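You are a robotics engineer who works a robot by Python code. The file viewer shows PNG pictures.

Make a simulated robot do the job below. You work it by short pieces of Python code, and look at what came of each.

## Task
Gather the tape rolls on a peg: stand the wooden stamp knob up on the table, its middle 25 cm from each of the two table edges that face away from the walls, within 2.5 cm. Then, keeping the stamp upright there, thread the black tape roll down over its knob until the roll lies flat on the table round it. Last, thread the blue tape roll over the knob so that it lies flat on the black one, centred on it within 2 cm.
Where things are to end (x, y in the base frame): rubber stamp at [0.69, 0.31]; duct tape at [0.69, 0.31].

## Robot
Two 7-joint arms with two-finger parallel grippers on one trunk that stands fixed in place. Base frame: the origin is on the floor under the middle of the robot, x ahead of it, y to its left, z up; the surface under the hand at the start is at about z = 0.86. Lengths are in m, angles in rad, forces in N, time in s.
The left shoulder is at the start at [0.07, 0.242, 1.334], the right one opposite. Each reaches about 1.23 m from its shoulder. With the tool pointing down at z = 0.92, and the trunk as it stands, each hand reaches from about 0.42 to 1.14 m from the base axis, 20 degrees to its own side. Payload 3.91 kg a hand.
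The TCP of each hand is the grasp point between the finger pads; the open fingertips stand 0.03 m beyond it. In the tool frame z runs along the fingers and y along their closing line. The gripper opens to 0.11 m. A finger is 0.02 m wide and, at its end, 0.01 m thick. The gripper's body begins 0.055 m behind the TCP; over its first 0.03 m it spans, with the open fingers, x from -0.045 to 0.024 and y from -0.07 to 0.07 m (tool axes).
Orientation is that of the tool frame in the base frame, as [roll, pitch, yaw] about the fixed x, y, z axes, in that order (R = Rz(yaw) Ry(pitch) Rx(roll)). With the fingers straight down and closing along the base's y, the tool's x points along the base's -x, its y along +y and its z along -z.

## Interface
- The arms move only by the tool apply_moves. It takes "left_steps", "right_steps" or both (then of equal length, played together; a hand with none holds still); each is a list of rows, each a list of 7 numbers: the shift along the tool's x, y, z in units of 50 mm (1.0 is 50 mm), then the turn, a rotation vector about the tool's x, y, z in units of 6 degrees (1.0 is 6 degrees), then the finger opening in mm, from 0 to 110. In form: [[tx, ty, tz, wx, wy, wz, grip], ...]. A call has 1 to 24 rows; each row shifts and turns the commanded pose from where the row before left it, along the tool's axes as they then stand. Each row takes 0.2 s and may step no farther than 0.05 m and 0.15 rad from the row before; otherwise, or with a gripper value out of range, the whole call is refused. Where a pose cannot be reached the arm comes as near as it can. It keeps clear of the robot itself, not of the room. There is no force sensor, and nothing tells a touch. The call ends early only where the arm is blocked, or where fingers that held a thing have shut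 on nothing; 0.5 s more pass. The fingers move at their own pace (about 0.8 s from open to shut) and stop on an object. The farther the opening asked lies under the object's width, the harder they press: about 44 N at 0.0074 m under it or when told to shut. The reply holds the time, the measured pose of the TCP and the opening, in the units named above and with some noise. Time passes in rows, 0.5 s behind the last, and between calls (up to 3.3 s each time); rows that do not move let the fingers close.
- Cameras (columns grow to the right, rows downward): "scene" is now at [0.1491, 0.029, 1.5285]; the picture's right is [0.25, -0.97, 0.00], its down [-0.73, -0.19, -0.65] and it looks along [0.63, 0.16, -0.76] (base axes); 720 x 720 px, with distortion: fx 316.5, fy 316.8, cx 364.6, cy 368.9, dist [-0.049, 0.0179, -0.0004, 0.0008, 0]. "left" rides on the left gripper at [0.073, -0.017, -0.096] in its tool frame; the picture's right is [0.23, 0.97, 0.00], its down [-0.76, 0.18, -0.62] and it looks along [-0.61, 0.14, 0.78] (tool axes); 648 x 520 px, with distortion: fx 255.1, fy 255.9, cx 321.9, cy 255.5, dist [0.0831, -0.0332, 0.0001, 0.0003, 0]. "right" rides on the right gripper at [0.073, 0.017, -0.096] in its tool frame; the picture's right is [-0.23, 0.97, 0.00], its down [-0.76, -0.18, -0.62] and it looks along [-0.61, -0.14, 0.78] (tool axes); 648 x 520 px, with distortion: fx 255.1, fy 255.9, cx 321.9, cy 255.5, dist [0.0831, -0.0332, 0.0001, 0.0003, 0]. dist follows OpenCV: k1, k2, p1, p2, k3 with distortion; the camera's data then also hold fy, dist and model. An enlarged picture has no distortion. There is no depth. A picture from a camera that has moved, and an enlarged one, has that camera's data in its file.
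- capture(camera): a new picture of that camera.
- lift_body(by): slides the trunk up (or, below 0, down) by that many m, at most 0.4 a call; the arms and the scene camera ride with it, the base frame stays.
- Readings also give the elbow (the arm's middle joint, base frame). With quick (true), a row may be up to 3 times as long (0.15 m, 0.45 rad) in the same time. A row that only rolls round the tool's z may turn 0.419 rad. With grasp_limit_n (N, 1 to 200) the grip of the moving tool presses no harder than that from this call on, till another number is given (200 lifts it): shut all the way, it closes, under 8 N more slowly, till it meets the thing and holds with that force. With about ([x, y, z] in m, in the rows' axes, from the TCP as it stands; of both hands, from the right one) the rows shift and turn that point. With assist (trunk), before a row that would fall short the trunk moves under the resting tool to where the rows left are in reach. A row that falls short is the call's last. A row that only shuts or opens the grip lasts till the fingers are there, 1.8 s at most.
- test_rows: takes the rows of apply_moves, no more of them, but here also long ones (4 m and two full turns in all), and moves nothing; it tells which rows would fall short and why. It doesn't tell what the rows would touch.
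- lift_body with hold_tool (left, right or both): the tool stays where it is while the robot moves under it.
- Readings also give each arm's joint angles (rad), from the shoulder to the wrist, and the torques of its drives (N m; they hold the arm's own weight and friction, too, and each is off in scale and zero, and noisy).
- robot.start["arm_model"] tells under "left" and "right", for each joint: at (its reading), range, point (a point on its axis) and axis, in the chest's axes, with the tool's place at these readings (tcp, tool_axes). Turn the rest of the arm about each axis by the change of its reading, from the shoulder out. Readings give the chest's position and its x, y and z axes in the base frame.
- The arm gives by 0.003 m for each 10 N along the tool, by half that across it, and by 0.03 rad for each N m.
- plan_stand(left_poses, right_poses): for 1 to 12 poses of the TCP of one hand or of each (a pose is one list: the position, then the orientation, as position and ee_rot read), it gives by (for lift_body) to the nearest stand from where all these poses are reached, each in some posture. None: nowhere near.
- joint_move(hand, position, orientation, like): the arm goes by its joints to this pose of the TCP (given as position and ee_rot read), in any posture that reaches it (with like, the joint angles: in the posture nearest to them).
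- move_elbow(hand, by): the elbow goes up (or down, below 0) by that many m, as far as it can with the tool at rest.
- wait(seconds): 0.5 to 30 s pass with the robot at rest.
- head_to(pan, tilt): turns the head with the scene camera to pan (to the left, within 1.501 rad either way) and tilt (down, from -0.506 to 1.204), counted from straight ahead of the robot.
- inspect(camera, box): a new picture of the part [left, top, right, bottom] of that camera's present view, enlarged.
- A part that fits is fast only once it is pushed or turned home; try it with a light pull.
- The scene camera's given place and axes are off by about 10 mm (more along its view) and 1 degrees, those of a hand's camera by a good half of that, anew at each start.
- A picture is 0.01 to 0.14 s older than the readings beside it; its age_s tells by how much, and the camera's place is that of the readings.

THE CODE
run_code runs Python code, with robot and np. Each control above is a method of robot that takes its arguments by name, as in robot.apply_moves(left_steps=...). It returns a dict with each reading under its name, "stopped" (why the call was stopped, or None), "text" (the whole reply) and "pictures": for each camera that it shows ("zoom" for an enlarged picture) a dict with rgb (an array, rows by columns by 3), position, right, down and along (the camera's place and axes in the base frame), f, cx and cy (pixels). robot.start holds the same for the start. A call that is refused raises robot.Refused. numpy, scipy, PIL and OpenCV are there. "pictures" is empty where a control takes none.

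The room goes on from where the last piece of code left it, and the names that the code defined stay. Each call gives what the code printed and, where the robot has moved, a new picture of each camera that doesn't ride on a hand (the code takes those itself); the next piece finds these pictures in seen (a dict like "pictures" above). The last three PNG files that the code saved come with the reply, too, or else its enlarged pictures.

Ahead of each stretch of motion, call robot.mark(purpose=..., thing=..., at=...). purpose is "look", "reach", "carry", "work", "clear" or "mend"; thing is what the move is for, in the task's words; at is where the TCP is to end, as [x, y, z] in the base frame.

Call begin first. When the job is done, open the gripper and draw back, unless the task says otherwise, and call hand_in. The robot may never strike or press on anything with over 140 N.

Request:
begin()

```text
The code runs in /workdir/runs/start0.
time: 0.0
left_position: [0.6014, 0.6536, 1.1428]
left_ee_rot: [-3.14, -0.003, 3.141]
left_gripper_width: 0.11
left_joint angles: [0.126, 1.546, -0.091, 1.916, 1.555, -1.609, 0.346]
left_joint torques: [17.48, 39.62, 20.83, -2.33, -0.08, -0.46, -0.1]
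left_elbow: [0.1096, 0.785, 1.3215]
right_position: [0.8812, 0.0482, 1.1166]
right_ee_rot: [-3.139, 0.001, 3.141]
right_gripper_width: 0.1099
right_joint angles: [1.29, 0.265, -1.169, 1.382, -1.913, 1.82, -2.126]
right_joint torques: [51.81, -4.17, 19.17, 6.72, -0.14, 0.24, -0.09]
right_elbow: [0.5838, -0.3541, 1.2013]
trunk travel left (down, up): [-0.779, 0.161]
chest position: [0.0133, 0.0058, 1.3337]
chest axes: [[1.0, -0.0003, -0.0088], [0.0002, 1.0, -0.0045], [0.0088, 0.0045, 1.0]]
head pan, tilt: [0.253, 0.846]
at 0 s; pictures: scene
```

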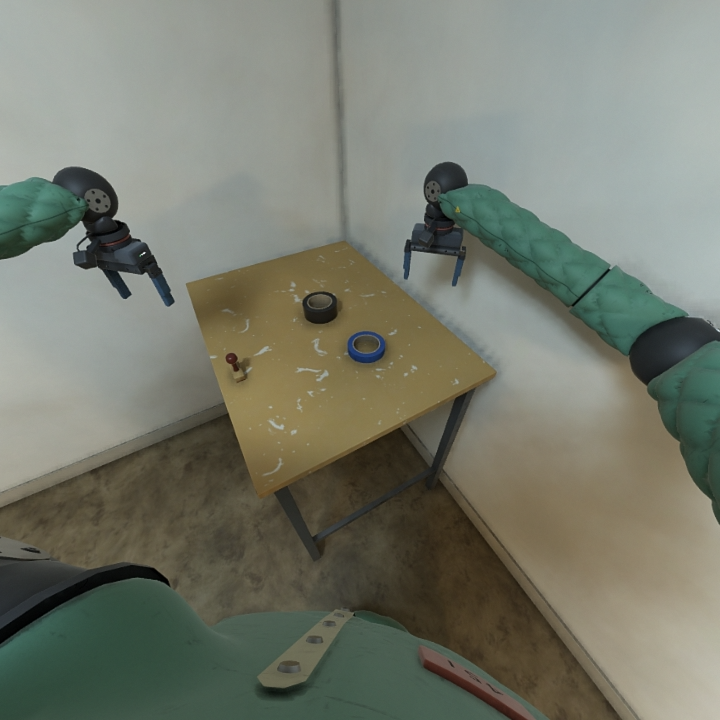

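```python
import numpy as np, cv2
from PIL import Image
print(robot.start.keys())
print(robot.start['text'])
p=robot.start['pictures']['scene']
print({k:v for k,v in p.items() if k!='rgb'})
z1=robot.inspect(camera='scene',box=[170,220,510,510])
z2=robot.inspect(camera='scene',box=[205,335,265,395])
z3=robot.inspect(camera='scene',box=[285,270,405,390])
for z in (z1,z2,z3):
    print({k:(v if k!='rgb' else v.shape) for k,v in z['pictures']['zoom'].items()})
```

```text
dict_keys(['stopped', 'text', 'time', 'left_position', 'left_ee_rot', 'left_gripper_width', 'left_joint angles', 'left_joint torques', 'left_elbow', 'right_position', 'right_ee_rot', 'right_gripper_width', 'right_joint angles', 'right_joint torques', 'right_elbow', 'trunk travel left (down, up)', 'chest position', 'chest axes', 'head pan, tilt', 'pictures', 'arm_model'])
time: 0.0
left_position: [0.6014, 0.6536, 1.1428]
left_ee_rot: [-3.14, -0.003, 3.141]
left_gripper_width: 0.11
left_joint angles: [0.126, 1.546, -0.091, 1.916, 1.555, -1.609, 0.346]
left_joint torques: [17.48, 39.62, 20.83, -2.33, -0.08, -0.46, -0.1]
left_elbow: [0.1096, 0.785, 1.3215]
right_position: [0.8812, 0.0482, 1.1166]
right_ee_rot: [-3.139, 0.001, 3.141]
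right_gripper_width: 0.1099
right_joint angles: [1.29, 0.265, -1.169, 1.382, -1.913, 1.82, -2.126]
right_joint torques: [51.81, -4.17, 19.17, 6.72, -0.14, 0.24, -0.09]
right_elbow: [0.5838, -0.3541, 1.2013]
trunk travel left (down, up): [-0.779, 0.161]
chest position: [0.0133, 0.0058, 1.3337]
chest axes: [[1.0, -0.0003, -0.0088], [0.0002, 1.0, -0.0045], [0.0088, 0.0045, 1.0]]
head pan, tilt: [0.253, 0.846]
{'position': array([0.1491, 0.029 , 1.5285]), 'right': array([ 0.2494, -0.9684,  0.0022]), 'down': array([-0.7317, -0.1899, -0.6547]), 'along': array([ 0.6344,  0.1617, -0.7559]), 'f': 316.5, 'cx': 364.6, 'cy': 368.9, 'fy': 316.8, 'dist': array([-0.049 ,  0.0179, -0.0004,  0.0008,  0.    ]), 'model': 'radial', 'age_s': 0.097}
{'position': array([0.1491, 0.029 , 1.5285]), 'right': array([ 0.2494, -0.9684,  0.0022]), 'down': array([-0.7317, -0.1899, -0.6547]), 'along': array([ 0.6344,  0.1617, -0.7559]), 'f': 655.8, 'cx': 413.5, 'cy': 367.9, 'age_s': 0.097, 'rgb': (720, 720, 3)}
{'position': array([0.1491, 0.029 , 1.5285]), 'right': array([ 0.2494, -0.9684,  0.0022]), 'down': array([-0.7317, -0.1899, -0.6547]), 'along': array([ 0.6344,  0.1617, -0.7559]), 'f': 3700.0, 'cx': 1890.3, 'cy': 405.3, 'age_s': 0.097, 'rgb': (720, 720, 3)}
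{'position': array([0.1491, 0.029 , 1.5285]), 'right': array([ 0.2494, -0.9684,  0.0022]), 'down': array([-0.7317, -0.1899, -0.6547]), 'along': array([ 0.6344,  0.1617, -0.7559]), 'f': 1885.3, 'cx': 478.2, 'cy': 593.2, 'age_s': 0.097, 'rgb': (720, 720, 3)}
at 0 s; pictures: 002_zoom.png, 003_zoom.png, 004_zoom.png
```

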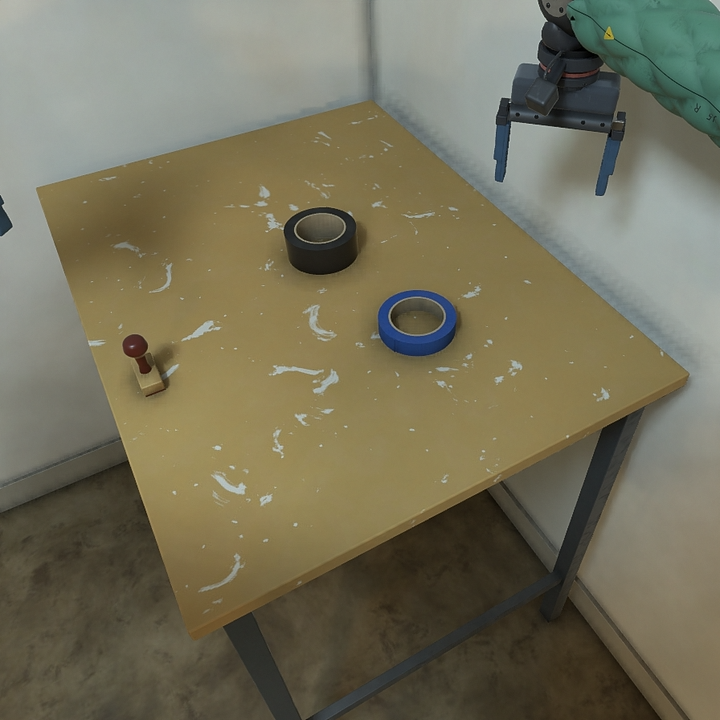

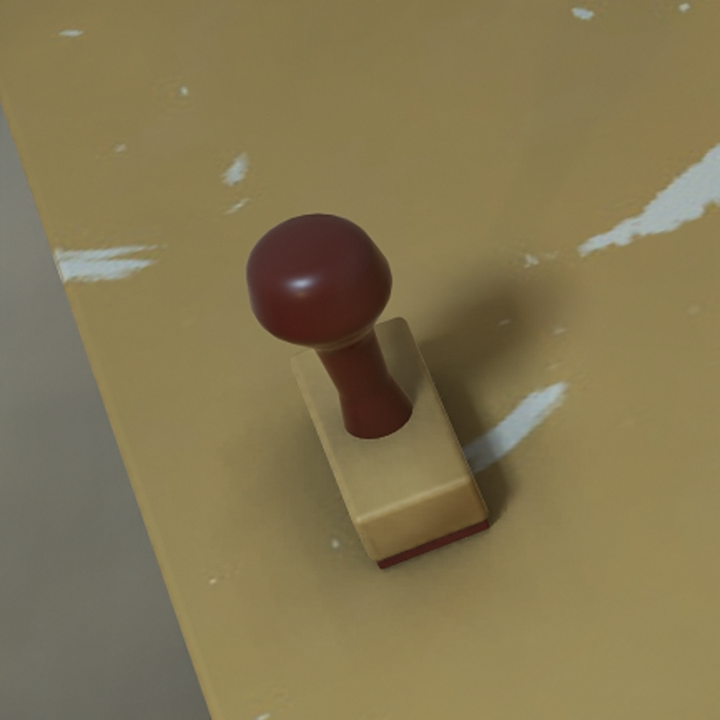

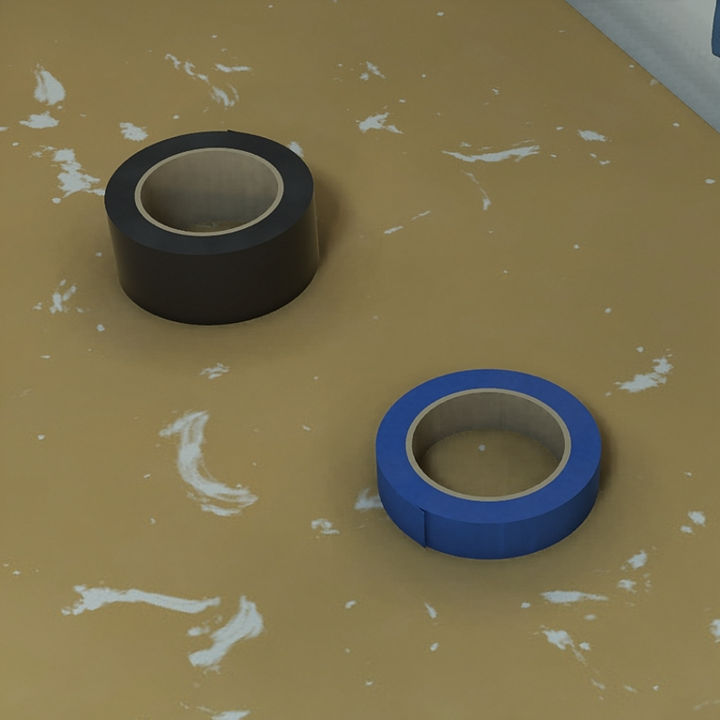

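```python
cl=robot.capture(camera='left'); cr=robot.capture(camera='right')
L0=cl['pictures']['left']; R0=cr['pictures']['right']
for c in (L0,R0): print({k:v for k,v in c.items() if k!='rgb'})
Image.fromarray(L0['rgb']).save('l0.png'); Image.fromarray(R0['rgb']).save('r0.png')
print(robot.start['arm_model'])
```

```text
{'position': array([0.5281, 0.6358, 1.2392]), 'right': array([-0.2249,  0.9744, -0.0012]), 'down': array([0.7647, 0.1773, 0.6195]), 'along': array([ 0.6039,  0.1385, -0.785 ]), 'f': 255.1, 'cx': 321.9, 'cy': 255.5, 'fy': 255.9, 'dist': array([ 0.0831, -0.0332,  0.0001,  0.0003,  0.    ]), 'model': 'radial', 'age_s': 0.078}
{'position': array([0.8081, 0.0651, 1.2125]), 'right': array([ 2.273e-01,  9.738e-01, -2.000e-04]), 'down': array([ 0.7621, -0.1778,  0.6225]), 'along': array([ 0.6062, -0.1417, -0.7826]), 'f': 255.1, 'cx': 321.9, 'cy': 255.5, 'fy': 255.9, 'dist': array([ 0.0831, -0.0332,  0.0001,  0.0003,  0.    ]), 'model': 'radial', 'age_s': 0.081}
{'left': {'at': [0.12514, 1.54584, -0.09023, 1.91672, 1.55544, -1.6085, 0.34627], 'range': [[-1.15192, 2.96706], [-0.40143, 2.56563], [-2.56563, 2.56563], [0.03491, 2.51327], [-2.86234, 2.86234], [-2.00713, 2.00713], [-3.00197, 3.00197]], 'point': [[0.0582, 0.1498, 0.002], [0.0582, 0.2364, 0.0024], [0.0587, 0.3986, -0.0009], [0.0971, 0.777, -0.0069], [0.2597, 0.7574, 0.0006], [0.5784, 0.6415, 0.0169], [0.5791, 0.6419, -0.0381]], 'axis': [[0.0, -1.0, -0.0045], [0.991, -0.0006, 0.1336], [-0.0033, -0.9998, 0.0202], [0.0437, -0.0203, -0.9988], [-0.9387, 0.3413, -0.048], [-0.3411, -0.9399, -0.0112], [-0.0135, -0.007, 0.9999]], 'slides': [False, False, False, False, False, False, False], 'tcp': [0.5809, 0.6429, -0.1731], 'tool_axes': [[-0.9999, 0.0021, -0.0135], [0.002, 1.0, 0.007], [0.0135, 0.007, -0.9999]]},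 'right': {'at': [1.2905, 0.26581, -1.16937, 1.38213, -1.9134, 1.81951, -2.12511], 'range': [[-1.15192, 2.96706], [-0.40143, 2.56563], [-2.56563, 2.56563], [0.03491, 2.51327], [-2.86234, 2.86234], [-2.00713, 2.00713], [-3.00197, 3.00197]], 'point': [[0.0582, -0.1619, 0.0005], [0.0582, -0.2486, 0.0002], [0.209, -0.291, -0.042], [0.5735, -0.3571, -0.1287], [0.6858, -0.2415, -0.0986], [0.8576, 0.0375, -0.01], [0.8586, 0.038, -0.065]], 'axis': [[0.0, -1.0, -0.0045], [-0.2681, 0.0044, -0.9634], [0.9296, -0.2615, -0.2599], [0.1479, -0.3811, 0.9126], [0.5061, 0.822, 0.2612], [-0.85, 0.5267, -0.0104], [0.017, 0.0078, -0.9998]], 'slides': [False, False, False, False, False, False, False], 'tcp': [0.8609, 0.039, -0.1999], 'tool_axes': [[-0.9999, 0.0004, -0.017], [0.0002, 1.0, 0.0078], [0.017, 0.0078, -0.9998]]}}
at 0 s; pictures: l0.png, r0.png
```

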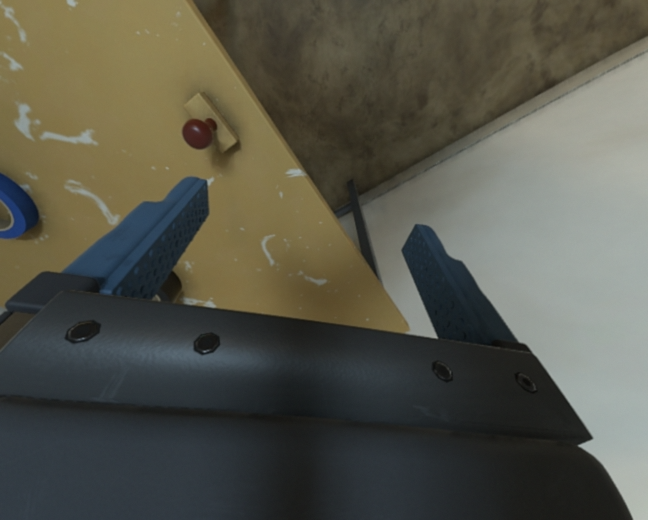

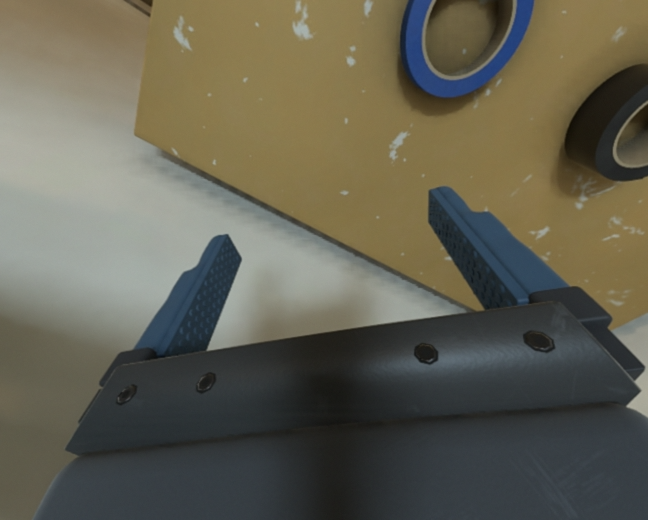

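```python
from scipy.spatial.transform import Rotation as Rot
S0=robot.start['pictures']['scene']
Z1,Z2,Z3=[z['pictures']['zoom'] for z in (z1,z2,z3)]
def ray(c,u,v):
    f=c['f']; fy=c.get('fy',f)
    if 'dist' in c and c['dist'] is not None:
        K=np.array([[f,0,c['cx']],[0,fy,c['cy']],[0,0,1.]])
        x,y=cv2.undistortPointsIter(np.array([[[u,v]]],float),K,np.array(c['dist'],float),None,None,(3,100,1e-9))[0,0]
    else: x,y=(u-c['cx'])/f,(v-c['cy'])/fy
    d=c['along']+x*c['right']+y*c['down']
    return np.array(c['position']),d/np.linalg.norm(d)
def onz(c,u,v,z):
    o,d=ray(c,u,v); return o+d*(z-o[2])/d[2]
def proj(c,P):
    P=np.atleast_2d(P)-c['position']
    f=c['f']; fy=c.get('fy',f)
    X=np.stack([P@c['right'],P@c['down'],P@c['along']],1)
    K=np.array([[f,0,c['cx']],[0,fy,c['cy']],[0,0,1.]])
    d=np.array(c['dist'],float) if 'dist' in c else np.zeros(5)
    return cv2.projectPoints(X,np.zeros(3),np.zeros(3),K,d)[0][:,0]
def tri(rs):
    A=np.zeros((3,3));b=np.zeros(3)
    for o,d in rs:
        M=np.eye(3)-np.outer(d,d);A+=M;b+=M@o
    p=np.linalg.solve(A,b)
    return p,[np.linalg.norm(np.cross(p-o,d)) for o,d in rs]
np.set_printoptions(precision=4,suppress=True)
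cs={'near':(192,631),'left':(37,187),'far':(371,100),'right':(689,375)}
C={k:onz(Z1,*v,0.86) for k,v in cs.items()}
print(C)
print('left corner',tri([ray(Z1,37,187),ray(L0,409,331)]))
print('right corner',tri([ray(Z1,689,375),ray(R0,134,134)]))
print('knob',tri([ray(Z2,319,280),ray(L0,198,133)]))
e1=C['left']-C['near'];e2=C['right']-C['near']
print(np.linalg.norm(e1),np.linalg.norm(e2),np.degrees(np.arctan2(e1[1],e1[0])),np.degrees(np.arctan2(e2[1],e2[0])))
print(C['near']+.25*e1/np.linalg.norm(e1)+.25*e2/np.linalg.norm(e2))
ZL=robot.inspect(camera='left',box=[160,70,270,180])['pictures']['zoom']
ZL2=robot.inspect(camera='left',box=[0,0,420,340])['pictures']['zoom']
ZR=robot.inspect(camera='right',box=[330,0,648,260])['pictures']['zoom']
```

```text
{'near': array([0.3174, 0.2996, 0.86  ]), 'left': array([0.9527, 0.9218, 0.86  ]), 'far': array([1.404 , 0.4422, 0.86  ]), 'right': array([ 0.7906, -0.1878,  0.86  ])}
left corner (array([1.0037, 0.9693, 0.8367]), [np.float64(0.014718112434232945), np.float64(0.014718112434232777)])
right corner (array([ 0.8426, -0.2095,  0.8115]), [np.float64(0.006293351741344249), np.float64(0.006293351741344268)])
knob (array([0.6267, 0.5167, 0.9102]), [np.float64(0.01024085278513367), np.float64(0.01024085278513364)])
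0.8892345085903676 0.6793219715015432 44.40642309120266 -45.85025874833039
[0.6701 0.2952 0.86  ]
at 0 s; pictures: 007_zoom.png, 008_zoom.png, 009_zoom.png
```

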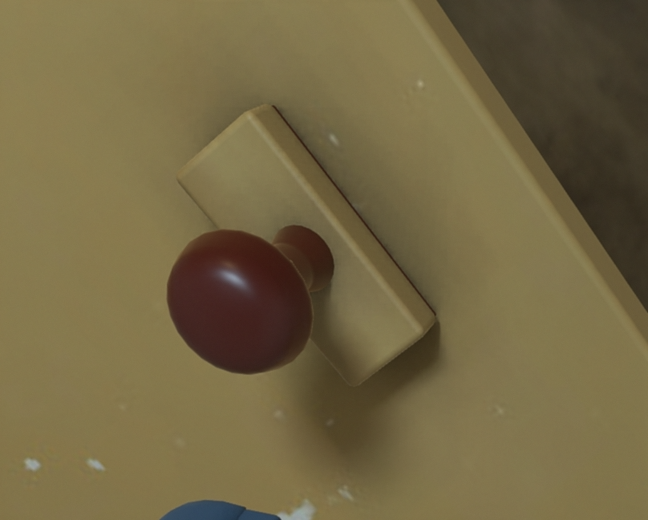

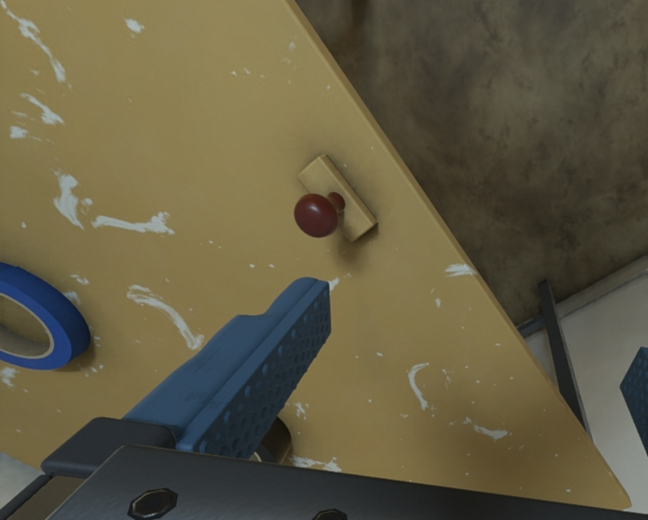

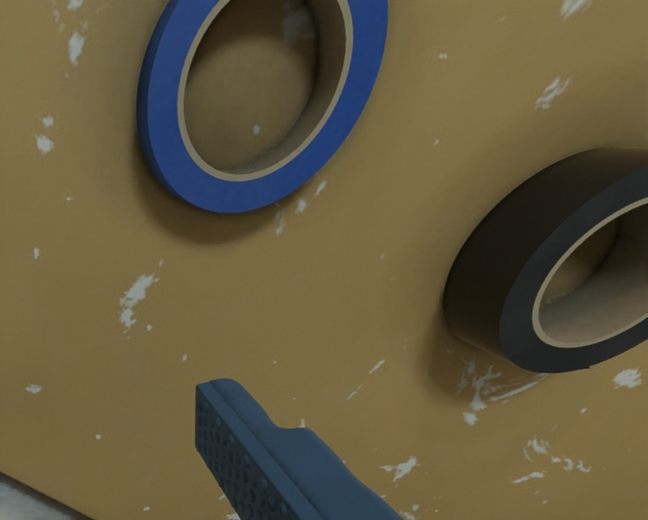

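```python
def rect(c,z,x0=0.3,x1=1.3,y0=-0.25,y1=0.95,res=0.001):
    xs=np.arange(x0,x1,res); ys=np.arange(y0,y1,res)
    # rows: x decreasing; columns: y decreasing
    X,Y=np.meshgrid(xs[::-1],ys[::-1],indexing='ij')
    P=np.stack([X,Y,np.full_like(X,z)],-1)-c['position']
    a=P@c['along']; x=P@c['right']/a; y=P@c['down']/a
    bad=(a<=0)|(x*x+y*y>3.0)
    if 'dist' in c:
        k1,k2,p1,p2,k3=c['dist']; r2=x*x+y*y; g=1+k1*r2+k2*r2*r2
        x,y=x*g+2*p1*x*y+p2*(r2+2*x*x), y*g+p1*(r2+2*y*y)+2*p2*x*y
    u=(x*c['f']+c['cx']).astype(np.float32); v=(y*c.get('fy',c['f'])+c['cy']).astype(np.float32)
    u[bad]=-1e4
    return cv2.remap(c['rgb'],u,v,cv2.INTER_CUBIC),X,Y
ZR2=robot.inspect(camera='right',box=[120,0,648,340])['pictures']['zoom']
ims=[rect(c,0.845)[0] for c in (Z1,ZL2,ZR2)]
for i,n in enumerate('abc'): Image.fromarray(ims[i]).save(f'rect_{n}.png')
```

```text
at 0 s; pictures: rect_a.png, rect_b.png, rect_c.png
```

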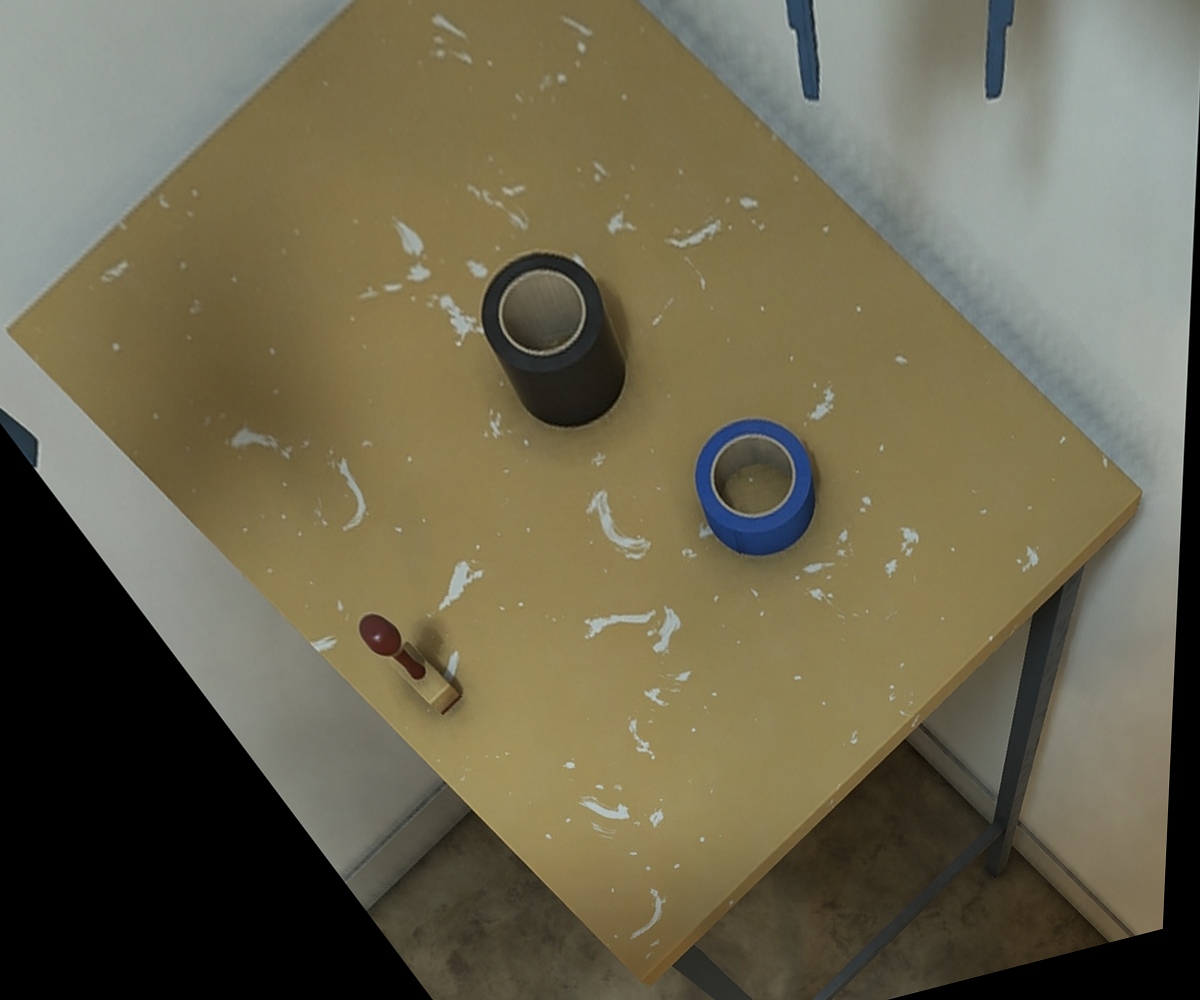

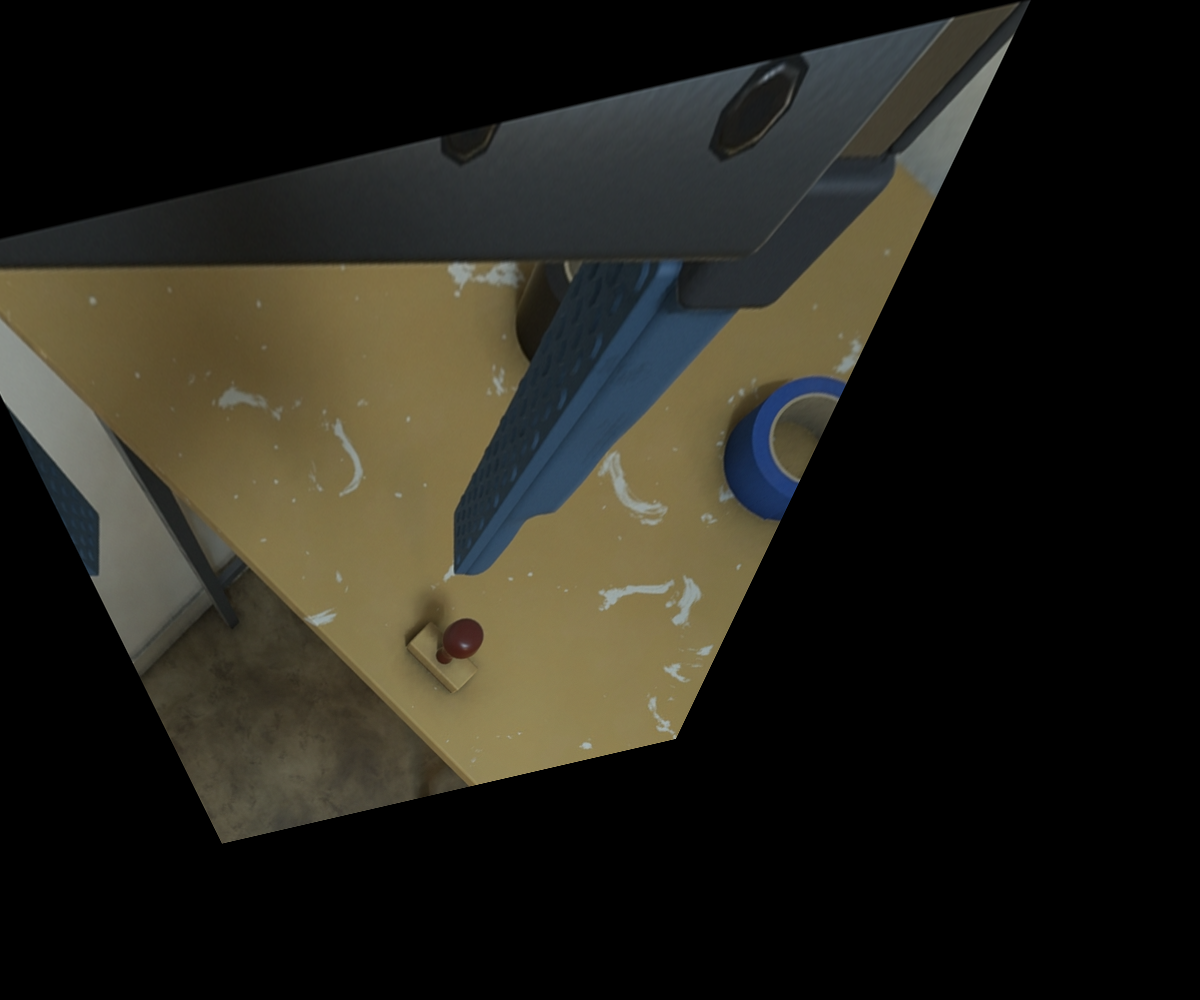

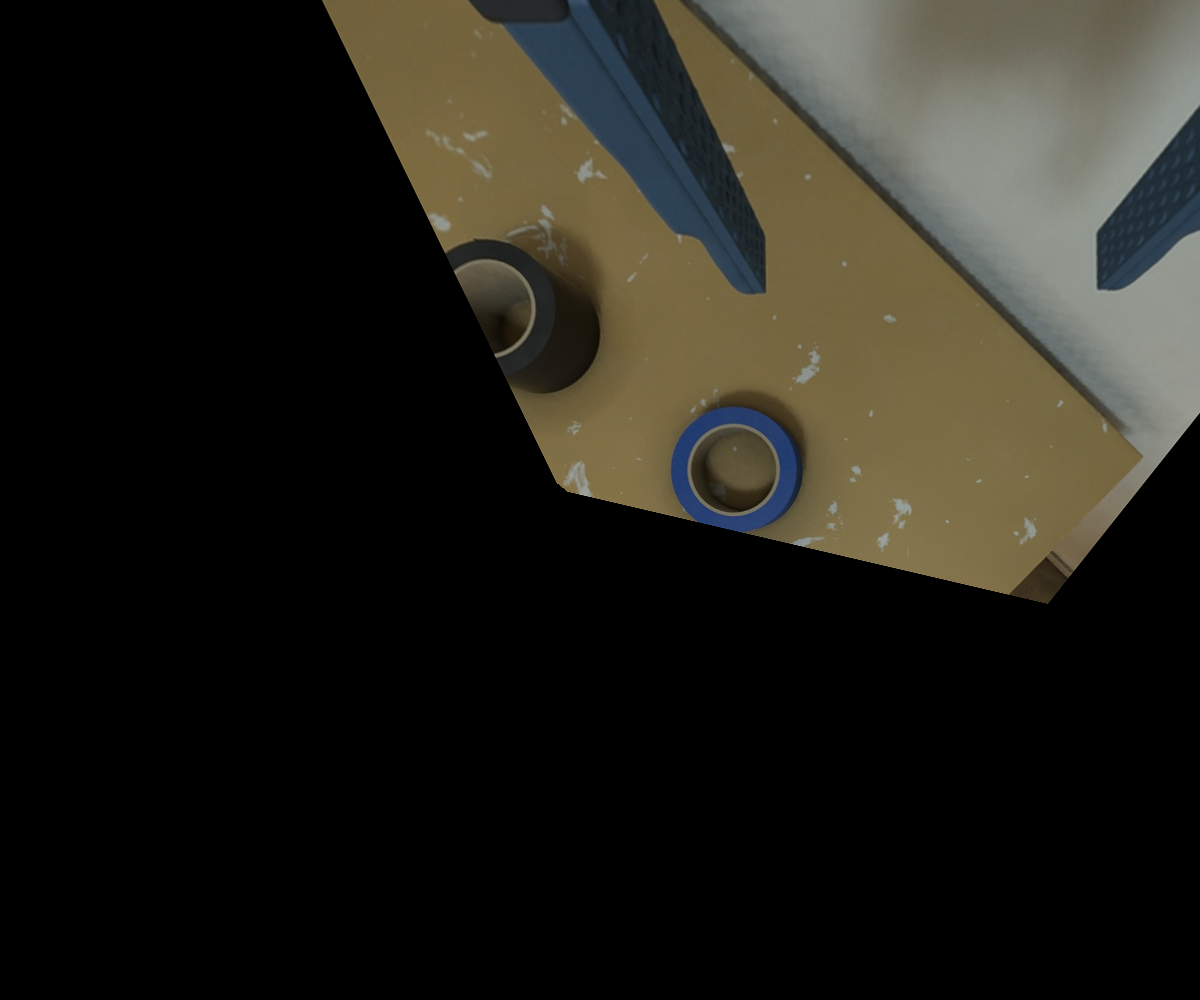

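```python
tiles=[]
for x in range(180,500,100):
    for y in range(230,500,100):
        tiles.append(robot.inspect(camera='scene',box=[x,y,x+120,y+120])['pictures']['zoom'])
FR=robot.inspect(camera='scene',box=[390,215,475,300])['pictures']['zoom']
FL=robot.inspect(camera='scene',box=[95,235,185,325])['pictures']['zoom']
def toolR(rpy): return Rot.from_euler('xyz',rpy).as_matrix()
st=robot.start
def drawtips(c,h,st,name):
    im=c['rgb'].copy(); R=toolR(st[h+'_ee_rot']); p=np.array(st[h+'_position']); w=st[h+'_gripper_width']/2
    for sy in (-1,1):
        for sx in (-1,1):
            for t in (0,0.01):
                q=proj(c,p+R@np.array([sx*0.01,sy*(w+t),0.03]))[0]
                cv2.circle(im,(int(round(q[0])),int(round(q[1]))),2,(255,0,0),-1)
    Image.fromarray(im).save(name)
drawtips(FR,'right',st,'fr.png'); drawtips(FL,'left',st,'fl.png')
FLL=robot.inspect(camera='left',box=[130,110,480,390])['pictures']['zoom']
drawtips(FLL,'left',st,'fll.png')
```

```text
at 0 s; pictures: fr.png, fl.png, fll.png
```

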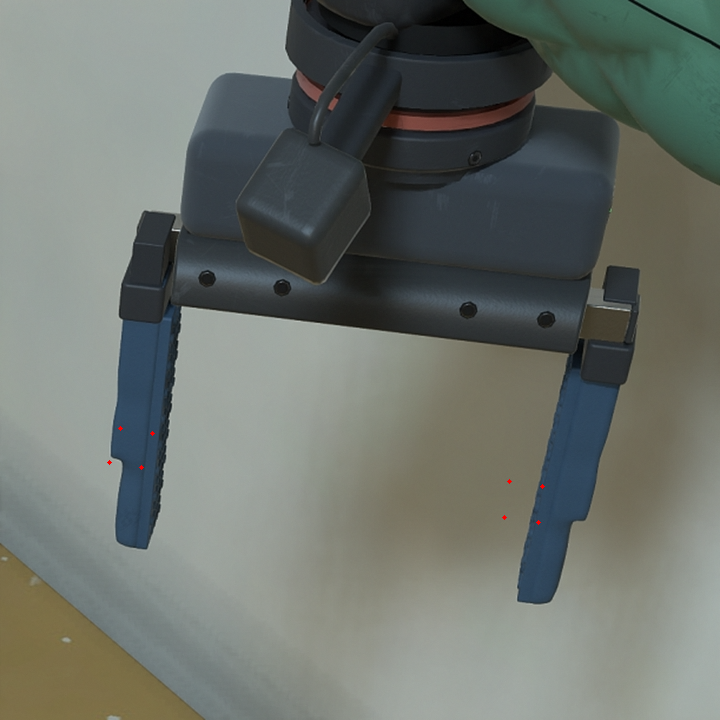

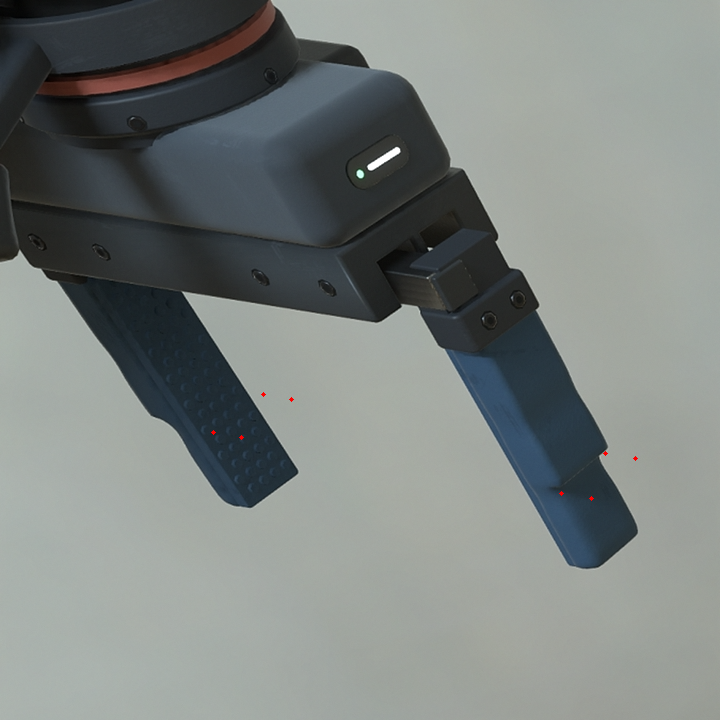

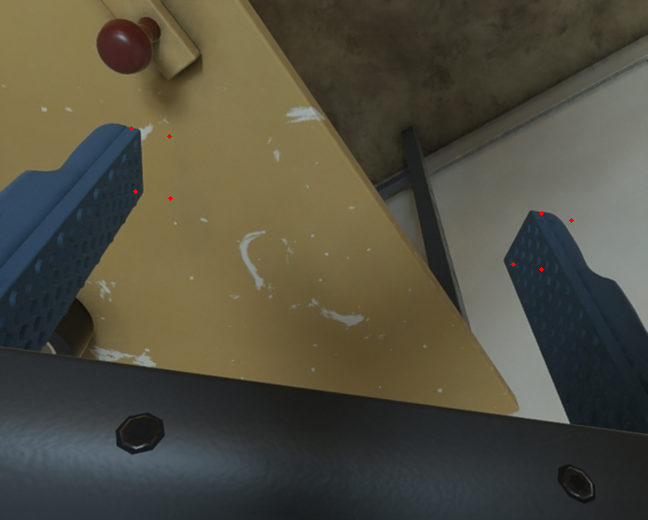

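```python
La=robot.inspect(camera='left',box=[160,155,260,235])['pictures']['zoom']
Lb=robot.inspect(camera='left',box=[370,200,470,280])['pictures']['zoom']
Ra=robot.inspect(camera='right',box=[180,210,280,290])['pictures']['zoom']
Rb=robot.inspect(camera='right',box=[390,165,490,245])['pictures']['zoom']
Image.fromarray(np.hstack([La['rgb'],Lb['rgb']])).save('a.png')
Image.fromarray(np.hstack([Ra['rgb'],Rb['rgb']])).save('b.png')
print(La['rgb'].shape)
ltiles=[robot.inspect(camera='left',box=[x,y,x+162,y+130])['pictures']['zoom'] for x in (0,130,260) for y in (0,105,210)]
rtiles=[robot.inspect(camera='right',box=[x,y,x+162,y+130])['pictures']['zoom'] for x in (120,245,370,486) for y in (0,105,210)]
```

```text
(520, 648, 3)
at 0 s; pictures: a.png, b.png
```

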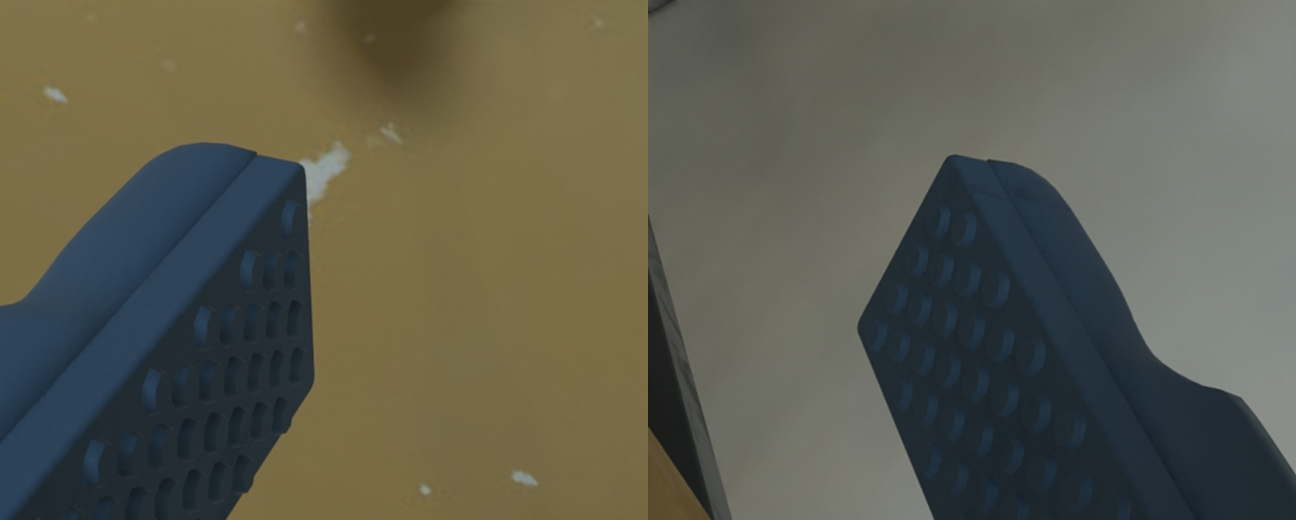

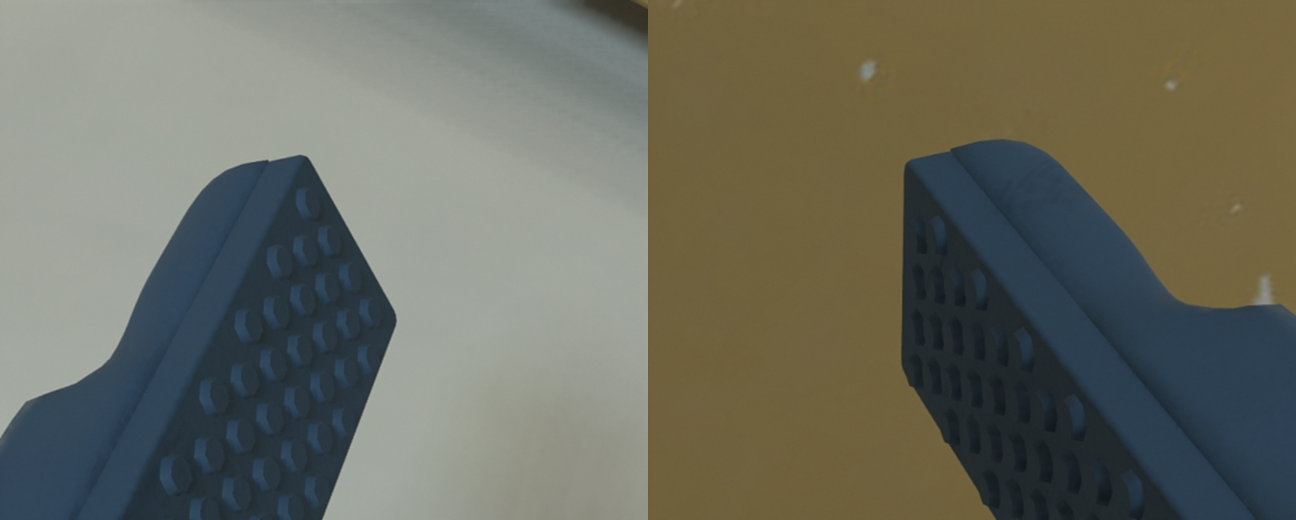

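```python
from scipy.optimize import least_squares
def corr(c,p):
    # p: translation (cam axes), rotvec (cam axes)
    M=np.stack([c['right'],c['down'],c['along']],1)
    U,_,Vt=np.linalg.svd(M); M=U@Vt
    M2=M@Rot.from_rotvec(p[3:6]).as_matrix()
    d=dict(c); d['position']=c['position']+M@p[:3]; d['right'],d['down'],d['along']=M2.T
    return d
def camM(c): return np.stack([c['right'],c['down'],c['along']],1)
def dircam(c,P):
    d=(np.atleast_2d(P)-c['position'])@camM(c); return d/np.linalg.norm(d,axis=1,keepdims=True)
def pixdir(c,u,v): 
    d=ray(c,u,v)[1]@camM(c); return d/np.linalg.norm(d)
def r2w(u,v,z=0.845): return np.array([1.299-v*.001,0.949-u*.001,z])
mL=[((116,346),(92,300)),((398,529),(398,495)),((570,765),(586,745)),((520,604),(530,574)),((791,358),(816,307)),((689,552),(709,518)),((272,351),(259,303))]
mR=[((901,359),(890,318)),((859,309),(844,264)),((866,500),(856,470)),((1063,439),(1060,403)),((751,479),(735,449)),((826,229),(808,177)),((477,269),(440,221)),((598,459),(574,428))]
pairs=[('S',Z1,dircam(Z1,[r2w(*a) for a,b in mL]),'L',ZL2,dircam(ZL2,[r2w(*b) for a,b in mL])),
       ('S',Z1,dircam(Z1,[r2w(*a) for a,b in mR]),'R',ZR2,dircam(ZR2,[r2w(*b) for a,b in mR]))]
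tipobs=[('S',FR,'right',(1,1),(147,548)),('S',FR,'right',(1,-1),(517,601)),
 ('S',FL,'left',(1,1),(250,508)),('S',FL,'left',(-1,1),(299,473)),('S',FL,'left',(1,-1),(568,566)),
 ('L',La,'left',(1,-1),(305,164)),('L',La,'left',(-1,-1),(315,383)),('L',Lb,'left',(1,1),(950-648,153)),('L',Lb,'left',(-1,1),(856-648,327)),
 ('R',Ra,'right',(1,-1),(306,154)),('R',Ra,'right',(-1,-1),(398,320)),('R',Rb,'right',(1,1),(905-648,162)),('R',Rb,'right',(-1,1),(901-648,368))]
IDX={'S':0,'L':6,'R':12}
def cc(k,c,x): return corr(c,x[IDX[k]:IDX[k]+6])
def hit(c,D,z):
    d=D@camM(c).T; return c['position']+d*((z-c['position'][2])/d[:,2:3])
def resid(x,pairs,sig=0.001,parts=False):
    r=[]
    for ka,ca,Da,kb,cb,Db in pairs:
        r.append(((hit(cc(ka,ca,x),Da,x[18])-hit(cc(kb,cb,x),Db,x[18]))[:,:2]/sig).ravel())
    t=[]
    for k,c,h,(sx,sy),uv in tipobs:
        P=np.array(st[h+'_position'])+toolR(st[h+'_ee_rot'])@np.array([sx*(0.01+x[19]),sy*(0.055+x[20]),0.03+x[21]])
        c2=cc(k,c,x); dist=np.linalg.norm(P-c2['position'])
        t.append((dircam(c2,P)[0]-pixdir(c,*uv))*dist/(0.001 if k=='S' else 0.0003))
    r.append(np.concatenate(t))
    s=np.r_[.007,.007,.012,[np.radians(1)]*3,.004,.004,.006,[np.radians(.5)]*3,.004,.004,.006,[np.radians(.5)]*3]
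    r.append(np.r_[x[:18]/s,(x[18]-0.86)/0.015,x[19]/0.001,x[20]/0.0007,x[21]/0.002])
    return r if parts else np.concatenate(r)
x0=np.zeros(22);x0[18]=0.86
sol=least_squares(resid,x0,args=(pairs,),x_scale=0.01); X=sol.x
cov=np.linalg.inv(sol.jac.T@sol.jac)
print(X[:18].reshape(3,6),X[18:],np.sqrt(np.diag(cov)))
for r in resid(X,pairs,parts=True): print(np.round(r,1))
```

```text
[[ 0.0051 -0.0063  0.0062  0.024  -0.0083 -0.0032]
 [ 0.0037  0.0006  0.0036 -0.0036  0.008   0.0056]
 [-0.0022 -0.003  -0.0009  0.006  -0.0018  0.0072]] [ 0.8597 -0.0003  0.0007 -0.0004] [0.002  0.0023 0.0016 0.0025 0.002  0.0011 0.0004 0.0011 0.0016 0.0027
 0.002  0.0012 0.0004 0.0012 0.0016 0.0045 0.0021 0.0018 0.0019 0.0001
 0.0004 0.0017]
[ 0.7 -0.6  0.4  0.  -0.8 -0.3 -0.3  0.3  0.2  0.4  0.3 -0.1 -0.4  0.3]
[-0.1  0.3 -0.  -0.5  0.2  0.5 -0.5 -0.7  1.   0.3  0.2 -0.1 -1.2  0.4
  0.6  0.2]
[ 0.  -0.  -0.  -0.2 -0.5 -0.1 -0.1  0.1 -0.1 -0.1 -0.2 -0.1  0.1 -0.2
  0.1  0.1  0.1  0.1 -0.   0.2  0.  -0.2 -0.1  0.   0.2 -0.2 -0.1  0.
 -0.2 -0.  -0.  -0.3 -0.  -0.2 -0.1  0.1  0.1  0.4  0. ]
[ 0.7 -0.9  0.5  1.4 -0.5 -0.2  0.9  0.1  0.6 -0.4  0.9  0.6 -0.6 -0.7
 -0.2  0.7 -0.2  0.8 -0.  -0.3  1.  -0.2]
at 0 s; pictures: none, as the robot has not moved
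```

```python
def mosaic(k,ts,x,z,**kw):
    out=None
    for t in ts:
        c=cc(k,t,x); im,Xg,Yg=rect(c,z,**kw)
        m=dict(c); m['rgb']=np.pad(np.full((t['rgb'].shape[0]-8,t['rgb'].shape[1]-8),255,np.uint8),4)
        mk=rect(m,z,**kw)[0]>250
        if out is None: out=np.zeros_like(im)
        out[mk]=im[mk]
    return out,Xg,Yg
def tablemask(im):
    h=cv2.cvtColor(cv2.medianBlur(im,31),cv2.COLOR_RGB2HSV)
    return (h[...,0]>16)&(h[...,0]<30)&(h[...,1]>85)&(h[...,2]>75)
def speck(im):
    b=im[...,2].astype(np.float32)/(im[...,0].astype(np.float32)+1)
    return cv2.GaussianBlur(b,(0,0),1.0)
def match(A,B,Xg,Yg,z,w=12,s=6,thr=0.85):
    a,b=speck(A),speck(B)
    m=cv2.erode((tablemask(A)&tablemask(B)).astype(np.uint8),np.ones((2*(w+s)+1,)*2,np.uint8),borderValue=0)
    pts=cv2.goodFeaturesToTrack(a,400,0.01,14,mask=m)
    Pa=[];Pb=[]
    res=Xg[0,0]-Xg[1,0]
    if pts is None: return np.zeros((0,3)),np.zeros((0,3))
    for u,v in pts[:,0].astype(int):
        r=cv2.matchTemplate(b[v-w-s:v+w+s+1,u-w-s:u+w+s+1],a[v-w:v+w+1,u-w:u+w+1],cv2.TM_CCOEFF_NORMED)
        j,i=np.unravel_index(r.argmax(),r.shape)
        if r.max()<thr or not(0<i<2*s and 0<j<2*s): continue
        du=i-s+0.5*(r[j,i-1]-r[j,i+1])/(r[j,i-1]-2*r[j,i]+r[j,i+1]); dv=j-s+0.5*(r[j-1,i]-r[j+1,i])/(r[j-1,i]-2*r[j,i]+r[j+1,i])
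        Pa.append([Xg[v,u],Yg[v,u],z]); Pb.append([Xg[v,u]-dv*res,Yg[v,u]-du*res,z])
    return np.array(Pa),np.array(Pb)
zt=X[18]
MS,Xg,Yg=mosaic('S',tiles,X,zt); ML=mosaic('L',ltiles,X,zt)[0]; MR=mosaic('R',rtiles,X,zt)[0]
pairs=[]
for k,M,c in (('L',ML,ltiles[0]),('R',MR,rtiles[0])):
    Pa,Pb=match(MS,M,Xg,Yg,zt); print(k,len(Pa),(Pa-Pb).std(0))
    pairs.append(('S',tiles[0],dircam(cc('S',tiles[0],X),Pa),k,c,dircam(cc(k,c,X),Pb)))
sol=least_squares(resid,X,args=(pairs,0.0006),x_scale=0.01,loss='soft_l1',f_scale=2); X=sol.x
cov=np.linalg.inv(sol.jac.T@sol.jac)
print(X[:18].reshape(3,6),X[18:],np.sqrt(np.diag(cov)))
print([r.std() for r in resid(X,pairs,parts=True)])
zt=X[18]
MS,Xg,Yg=mosaic('S',tiles,X,zt)
Image.fromarray(MS).save('ms.png')
C={k:onz(cc('S',Z1,X),*v,zt) for k,v in cs.items()};print(C)
e1=C['left']-C['near'];e2=C['right']-C['near']
print(np.linalg.norm(e1),np.linalg.norm(e2),np.degrees(np.arctan2(e1[1],e1[0])),np.degrees(np.arctan2(e2[1],e2[0])))
print(C['near']+.25*e1/np.linalg.norm(e1)+.25*e2/np.linalg.norm(e2))
s2=cc('S',Z2,X); l2=cc('L',ZL,X)
print('knob',tri([ray(s2,319,280),ray(l2,240,301)]))
print('top corners',tri([ray(s2,358,522),ray(l2,250,110)]),tri([ray(s2,471,478),ray(l2,177,178)]),tri([ray(s2,404,317),ray(l2,353,386)]),tri([ray(s2,291,357),ray(l2,423,334)]))
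print('bottom',onz(s2,381,569,zt),onz(s2,490,528,zt),onz(l2,275,105,zt),onz(l2,437,318,zt))
```

```text
L 61 [0.0002 0.0003 0.    ]
R 40 [0.0002 0.0004 0.    ]
[[ 0.0056 -0.0054  0.0066  0.0256 -0.0086 -0.0037]
 [ 0.0039  0.0005  0.0034 -0.0045  0.0072  0.0061]
 [-0.0019 -0.0033 -0.0012  0.003  -0.0038  0.0078]] [ 0.8592 -0.0003  0.0008 -0.0005] [0.0011 0.0015 0.0014 0.0011 0.001  0.0005 0.0002 0.0011 0.0015 0.0011
 0.0011 0.0006 0.0002 0.0011 0.0015 0.002  0.0011 0.001  0.0018 0.0001
 0.0003 0.0017]
[np.float64(0.1217566053156337), np.float64(0.12584519292425556), np.float64(0.17770161159060788), np.float64(0.6565065957162157)]
{'near': array([0.3422, 0.3072, 0.8592]), 'left': array([1.0054, 0.9715, 0.8592]), 'far': array([1.4927, 0.4791, 0.8592]), 'right': array([ 0.8303, -0.1828,  0.8592])}
0.938702948752776 0.691719493913975 45.042482481842164 -45.11061123130759
[0.6952 0.307  0.8592]
knob (array([0.6354, 0.525 , 0.9233]), [np.float64(0.00046998757510999484), np.float64(0.0004699875751100183)])
top corners (array([0.6048, 0.513 , 0.8767]), [np.float64(0.0004243436084148964), np.float64(0.0004243436084148329)]) (array([0.624 , 0.4944, 0.8768]), [np.float64(0.00010673367000855354), np.float64(0.00010673367000838559)]) (array([0.667 , 0.5371, 0.8762]), [np.float64(0.00018843602748284198), np.float64(0.00018843602748271432)]) (array([0.6481, 0.5561, 0.8768]), [np.float64(0.00019588469654543056), np.float64(0.000195884696545462)])
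bottom [0.6057 0.5132 0.8592] [0.6236 0.4948 0.8592] [0.6055 0.5134 0.8592] [0.6488 0.5556 0.8592]
at 0 s; pictures: ms.png
```

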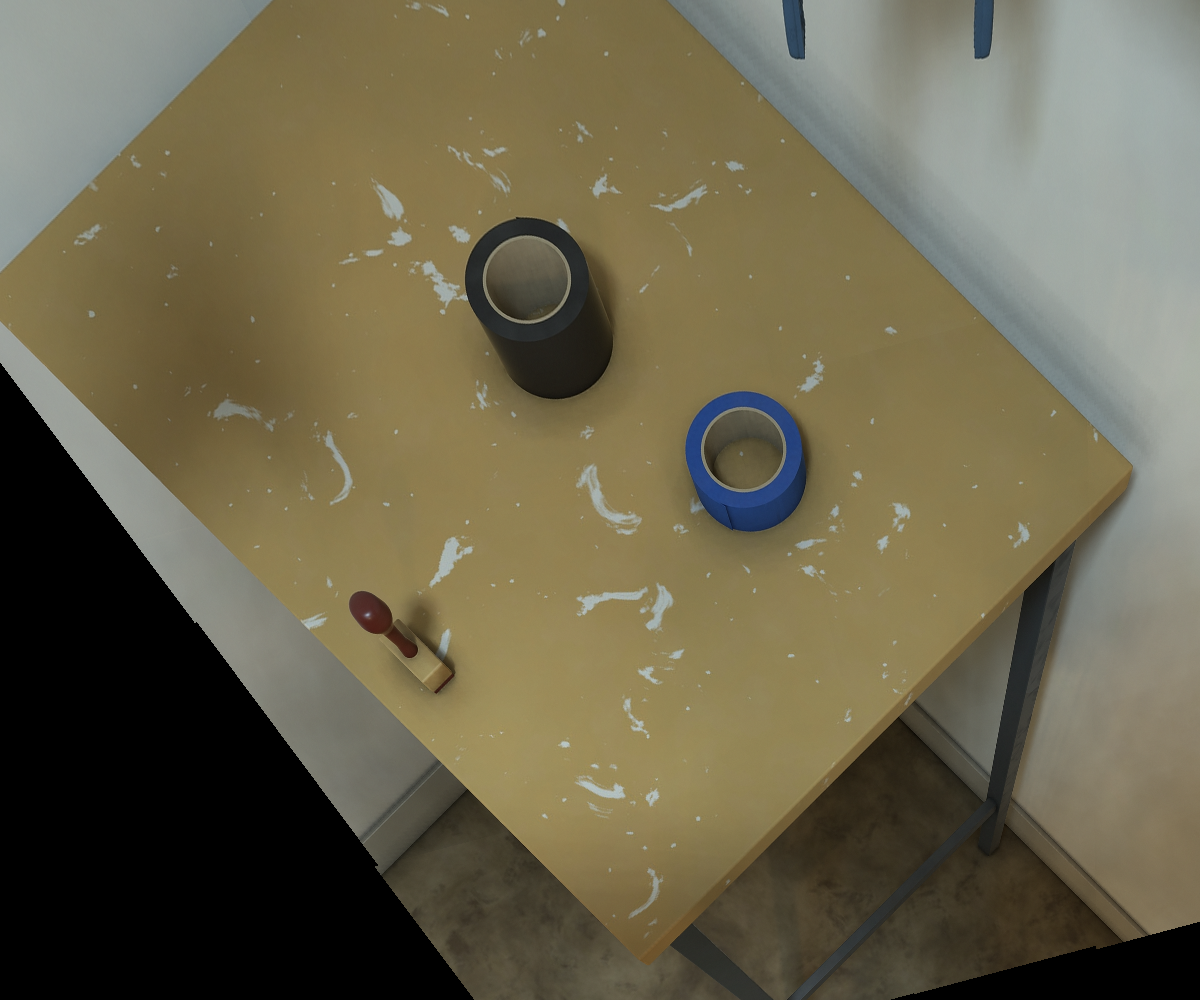

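```python
from scipy.ndimage import map_coordinates, gaussian_filter1d
BK=robot.inspect(camera='scene',box=[292,280,348,336])['pictures']['zoom']
BL=robot.inspect(camera='scene',box=[338,320,394,376])['pictures']['zoom']
def circ(cen,r,th,n=(0,0)):
    R=Rot.from_rotvec([n[0],n[1],0]).as_matrix()
    return np.asarray(cen)+(np.stack([r*np.cos(th),r*np.sin(th),0*th],1))@R.T
def edges(c,cen,r,th,span=0.003,n=(0,0),minq=6):
    im=c['rgb'].astype(float); out=[]
    rs=np.linspace(-span,span,61)
    UV=np.stack([proj(c,circ(cen,r+d,th,n)) for d in rs],1)
    for uv in UV:
        if uv.min()<2 or uv[:,0].max()>im.shape[1]-3 or uv[:,1].max()>im.shape[0]-3: continue
        pr=np.stack([map_coordinates(im[...,k],[uv[:,1],uv[:,0]],order=1) for k in range(3)],1)
        g=np.linalg.norm(gaussian_filter1d(pr,2,axis=0,order=1),axis=1)
        i=g.argmax()
        if 2<i<58 and g[i]*5>minq: out.append(uv[i])
    return np.array(out)
def rays(c,UV): return np.array([ray(c,*q)[1] for q in UV])
def radres(c,D,cen,r,n=(0,0)):
    N=Rot.from_rotvec([n[0],n[1],0]).as_matrix()[:,2]
    P=c['position']+D*(((np.asarray(cen)-c['position'])@N)/(D@N))[:,None]
    return np.linalg.norm(P-cen,axis=1)-r
def fitroll(views,p0,zb,name=None):
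    # p: x,y,h,Ro,Rcore ; views: (cam, kind, angle range)
    p=np.array(p0,float)
    def geo(p,kind): return {'top':([p[0],p[1],zb+p[2]],p[3]),'core':([p[0],p[1],zb+p[2]],p[4]),'bot':([p[0],p[1],zb],p[3])}[kind]
    for span in (0.004,0.002,0.0012):
        obs=[]
        for c,kind,(a,b) in views:
            E=edges(c,*geo(p,kind),np.radians(np.arange(a,b,4.)),span)
            if len(E): obs.append((c,kind,rays(c,E),E))
        s=least_squares(lambda q:np.concatenate([radres(c,D,*geo(q,k)) for c,k,D,E in obs]),p,loss='cauchy',f_scale=0.0004,x_scale=0.01); p=s.x
    if name:
        c0=views[0][0]; im=c0['rgb'].copy()
        for c,k,D,E in obs:
            if c is c0:
                for q in E: cv2.circle(im,(int(q[0]),int(q[1])),2,(255,0,0),-1)
        for q in proj(c0,circ([p[0],p[1],zb+p[2]],0.038,np.radians(np.arange(0,360,6.)))): cv2.circle(im,(int(round(q[0])),int(round(q[1]))),1,(0,255,0),-1)
        Image.fromarray(im).save(name)
    return p,np.median(np.abs(s.fun))
b=cc('S',BK,X); u=cc('S',BL,X); r=cc('R',ZR,X)
pk,e=fitroll([(b,'core',(0,360)),(b,'top',(-60,110)),(b,'bot',(125,285)),(r,'core',(0,360))],[0.957,0.393,0.05,0.0565,0.0405],zt,'a.png');print(pk,e)
pb,e=fitroll([(u,'core',(0,360)),(u,'top',(-70,100)),(u,'bot',(115,275)),(r,'core',(0,360))],[0.824,0.2,0.025,0.0565,0.0405],zt,'b.png');print(pb,e)
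# knob size
K0=np.array([0.6357,0.5251,0.9233])
for c,a,b_ in ((s2,(248,296),(391,264)),(l2,(186,250),(295,353))):
    print('knob dia',np.arccos(ray(c,*a)[1]@ray(c,*b_)[1])*np.linalg.norm(K0-c['position']))
```

```text
[0.9576 0.3937 0.048  0.0576 0.041 ] 7.773834465748045e-05
[0.8239 0.1991 0.025  0.0561 0.0412] 5.260062598144016e-05
knob dia 0.030995950012761245
knob dia 0.029182273528306695
at 0 s; pictures: a.png, b.png
```

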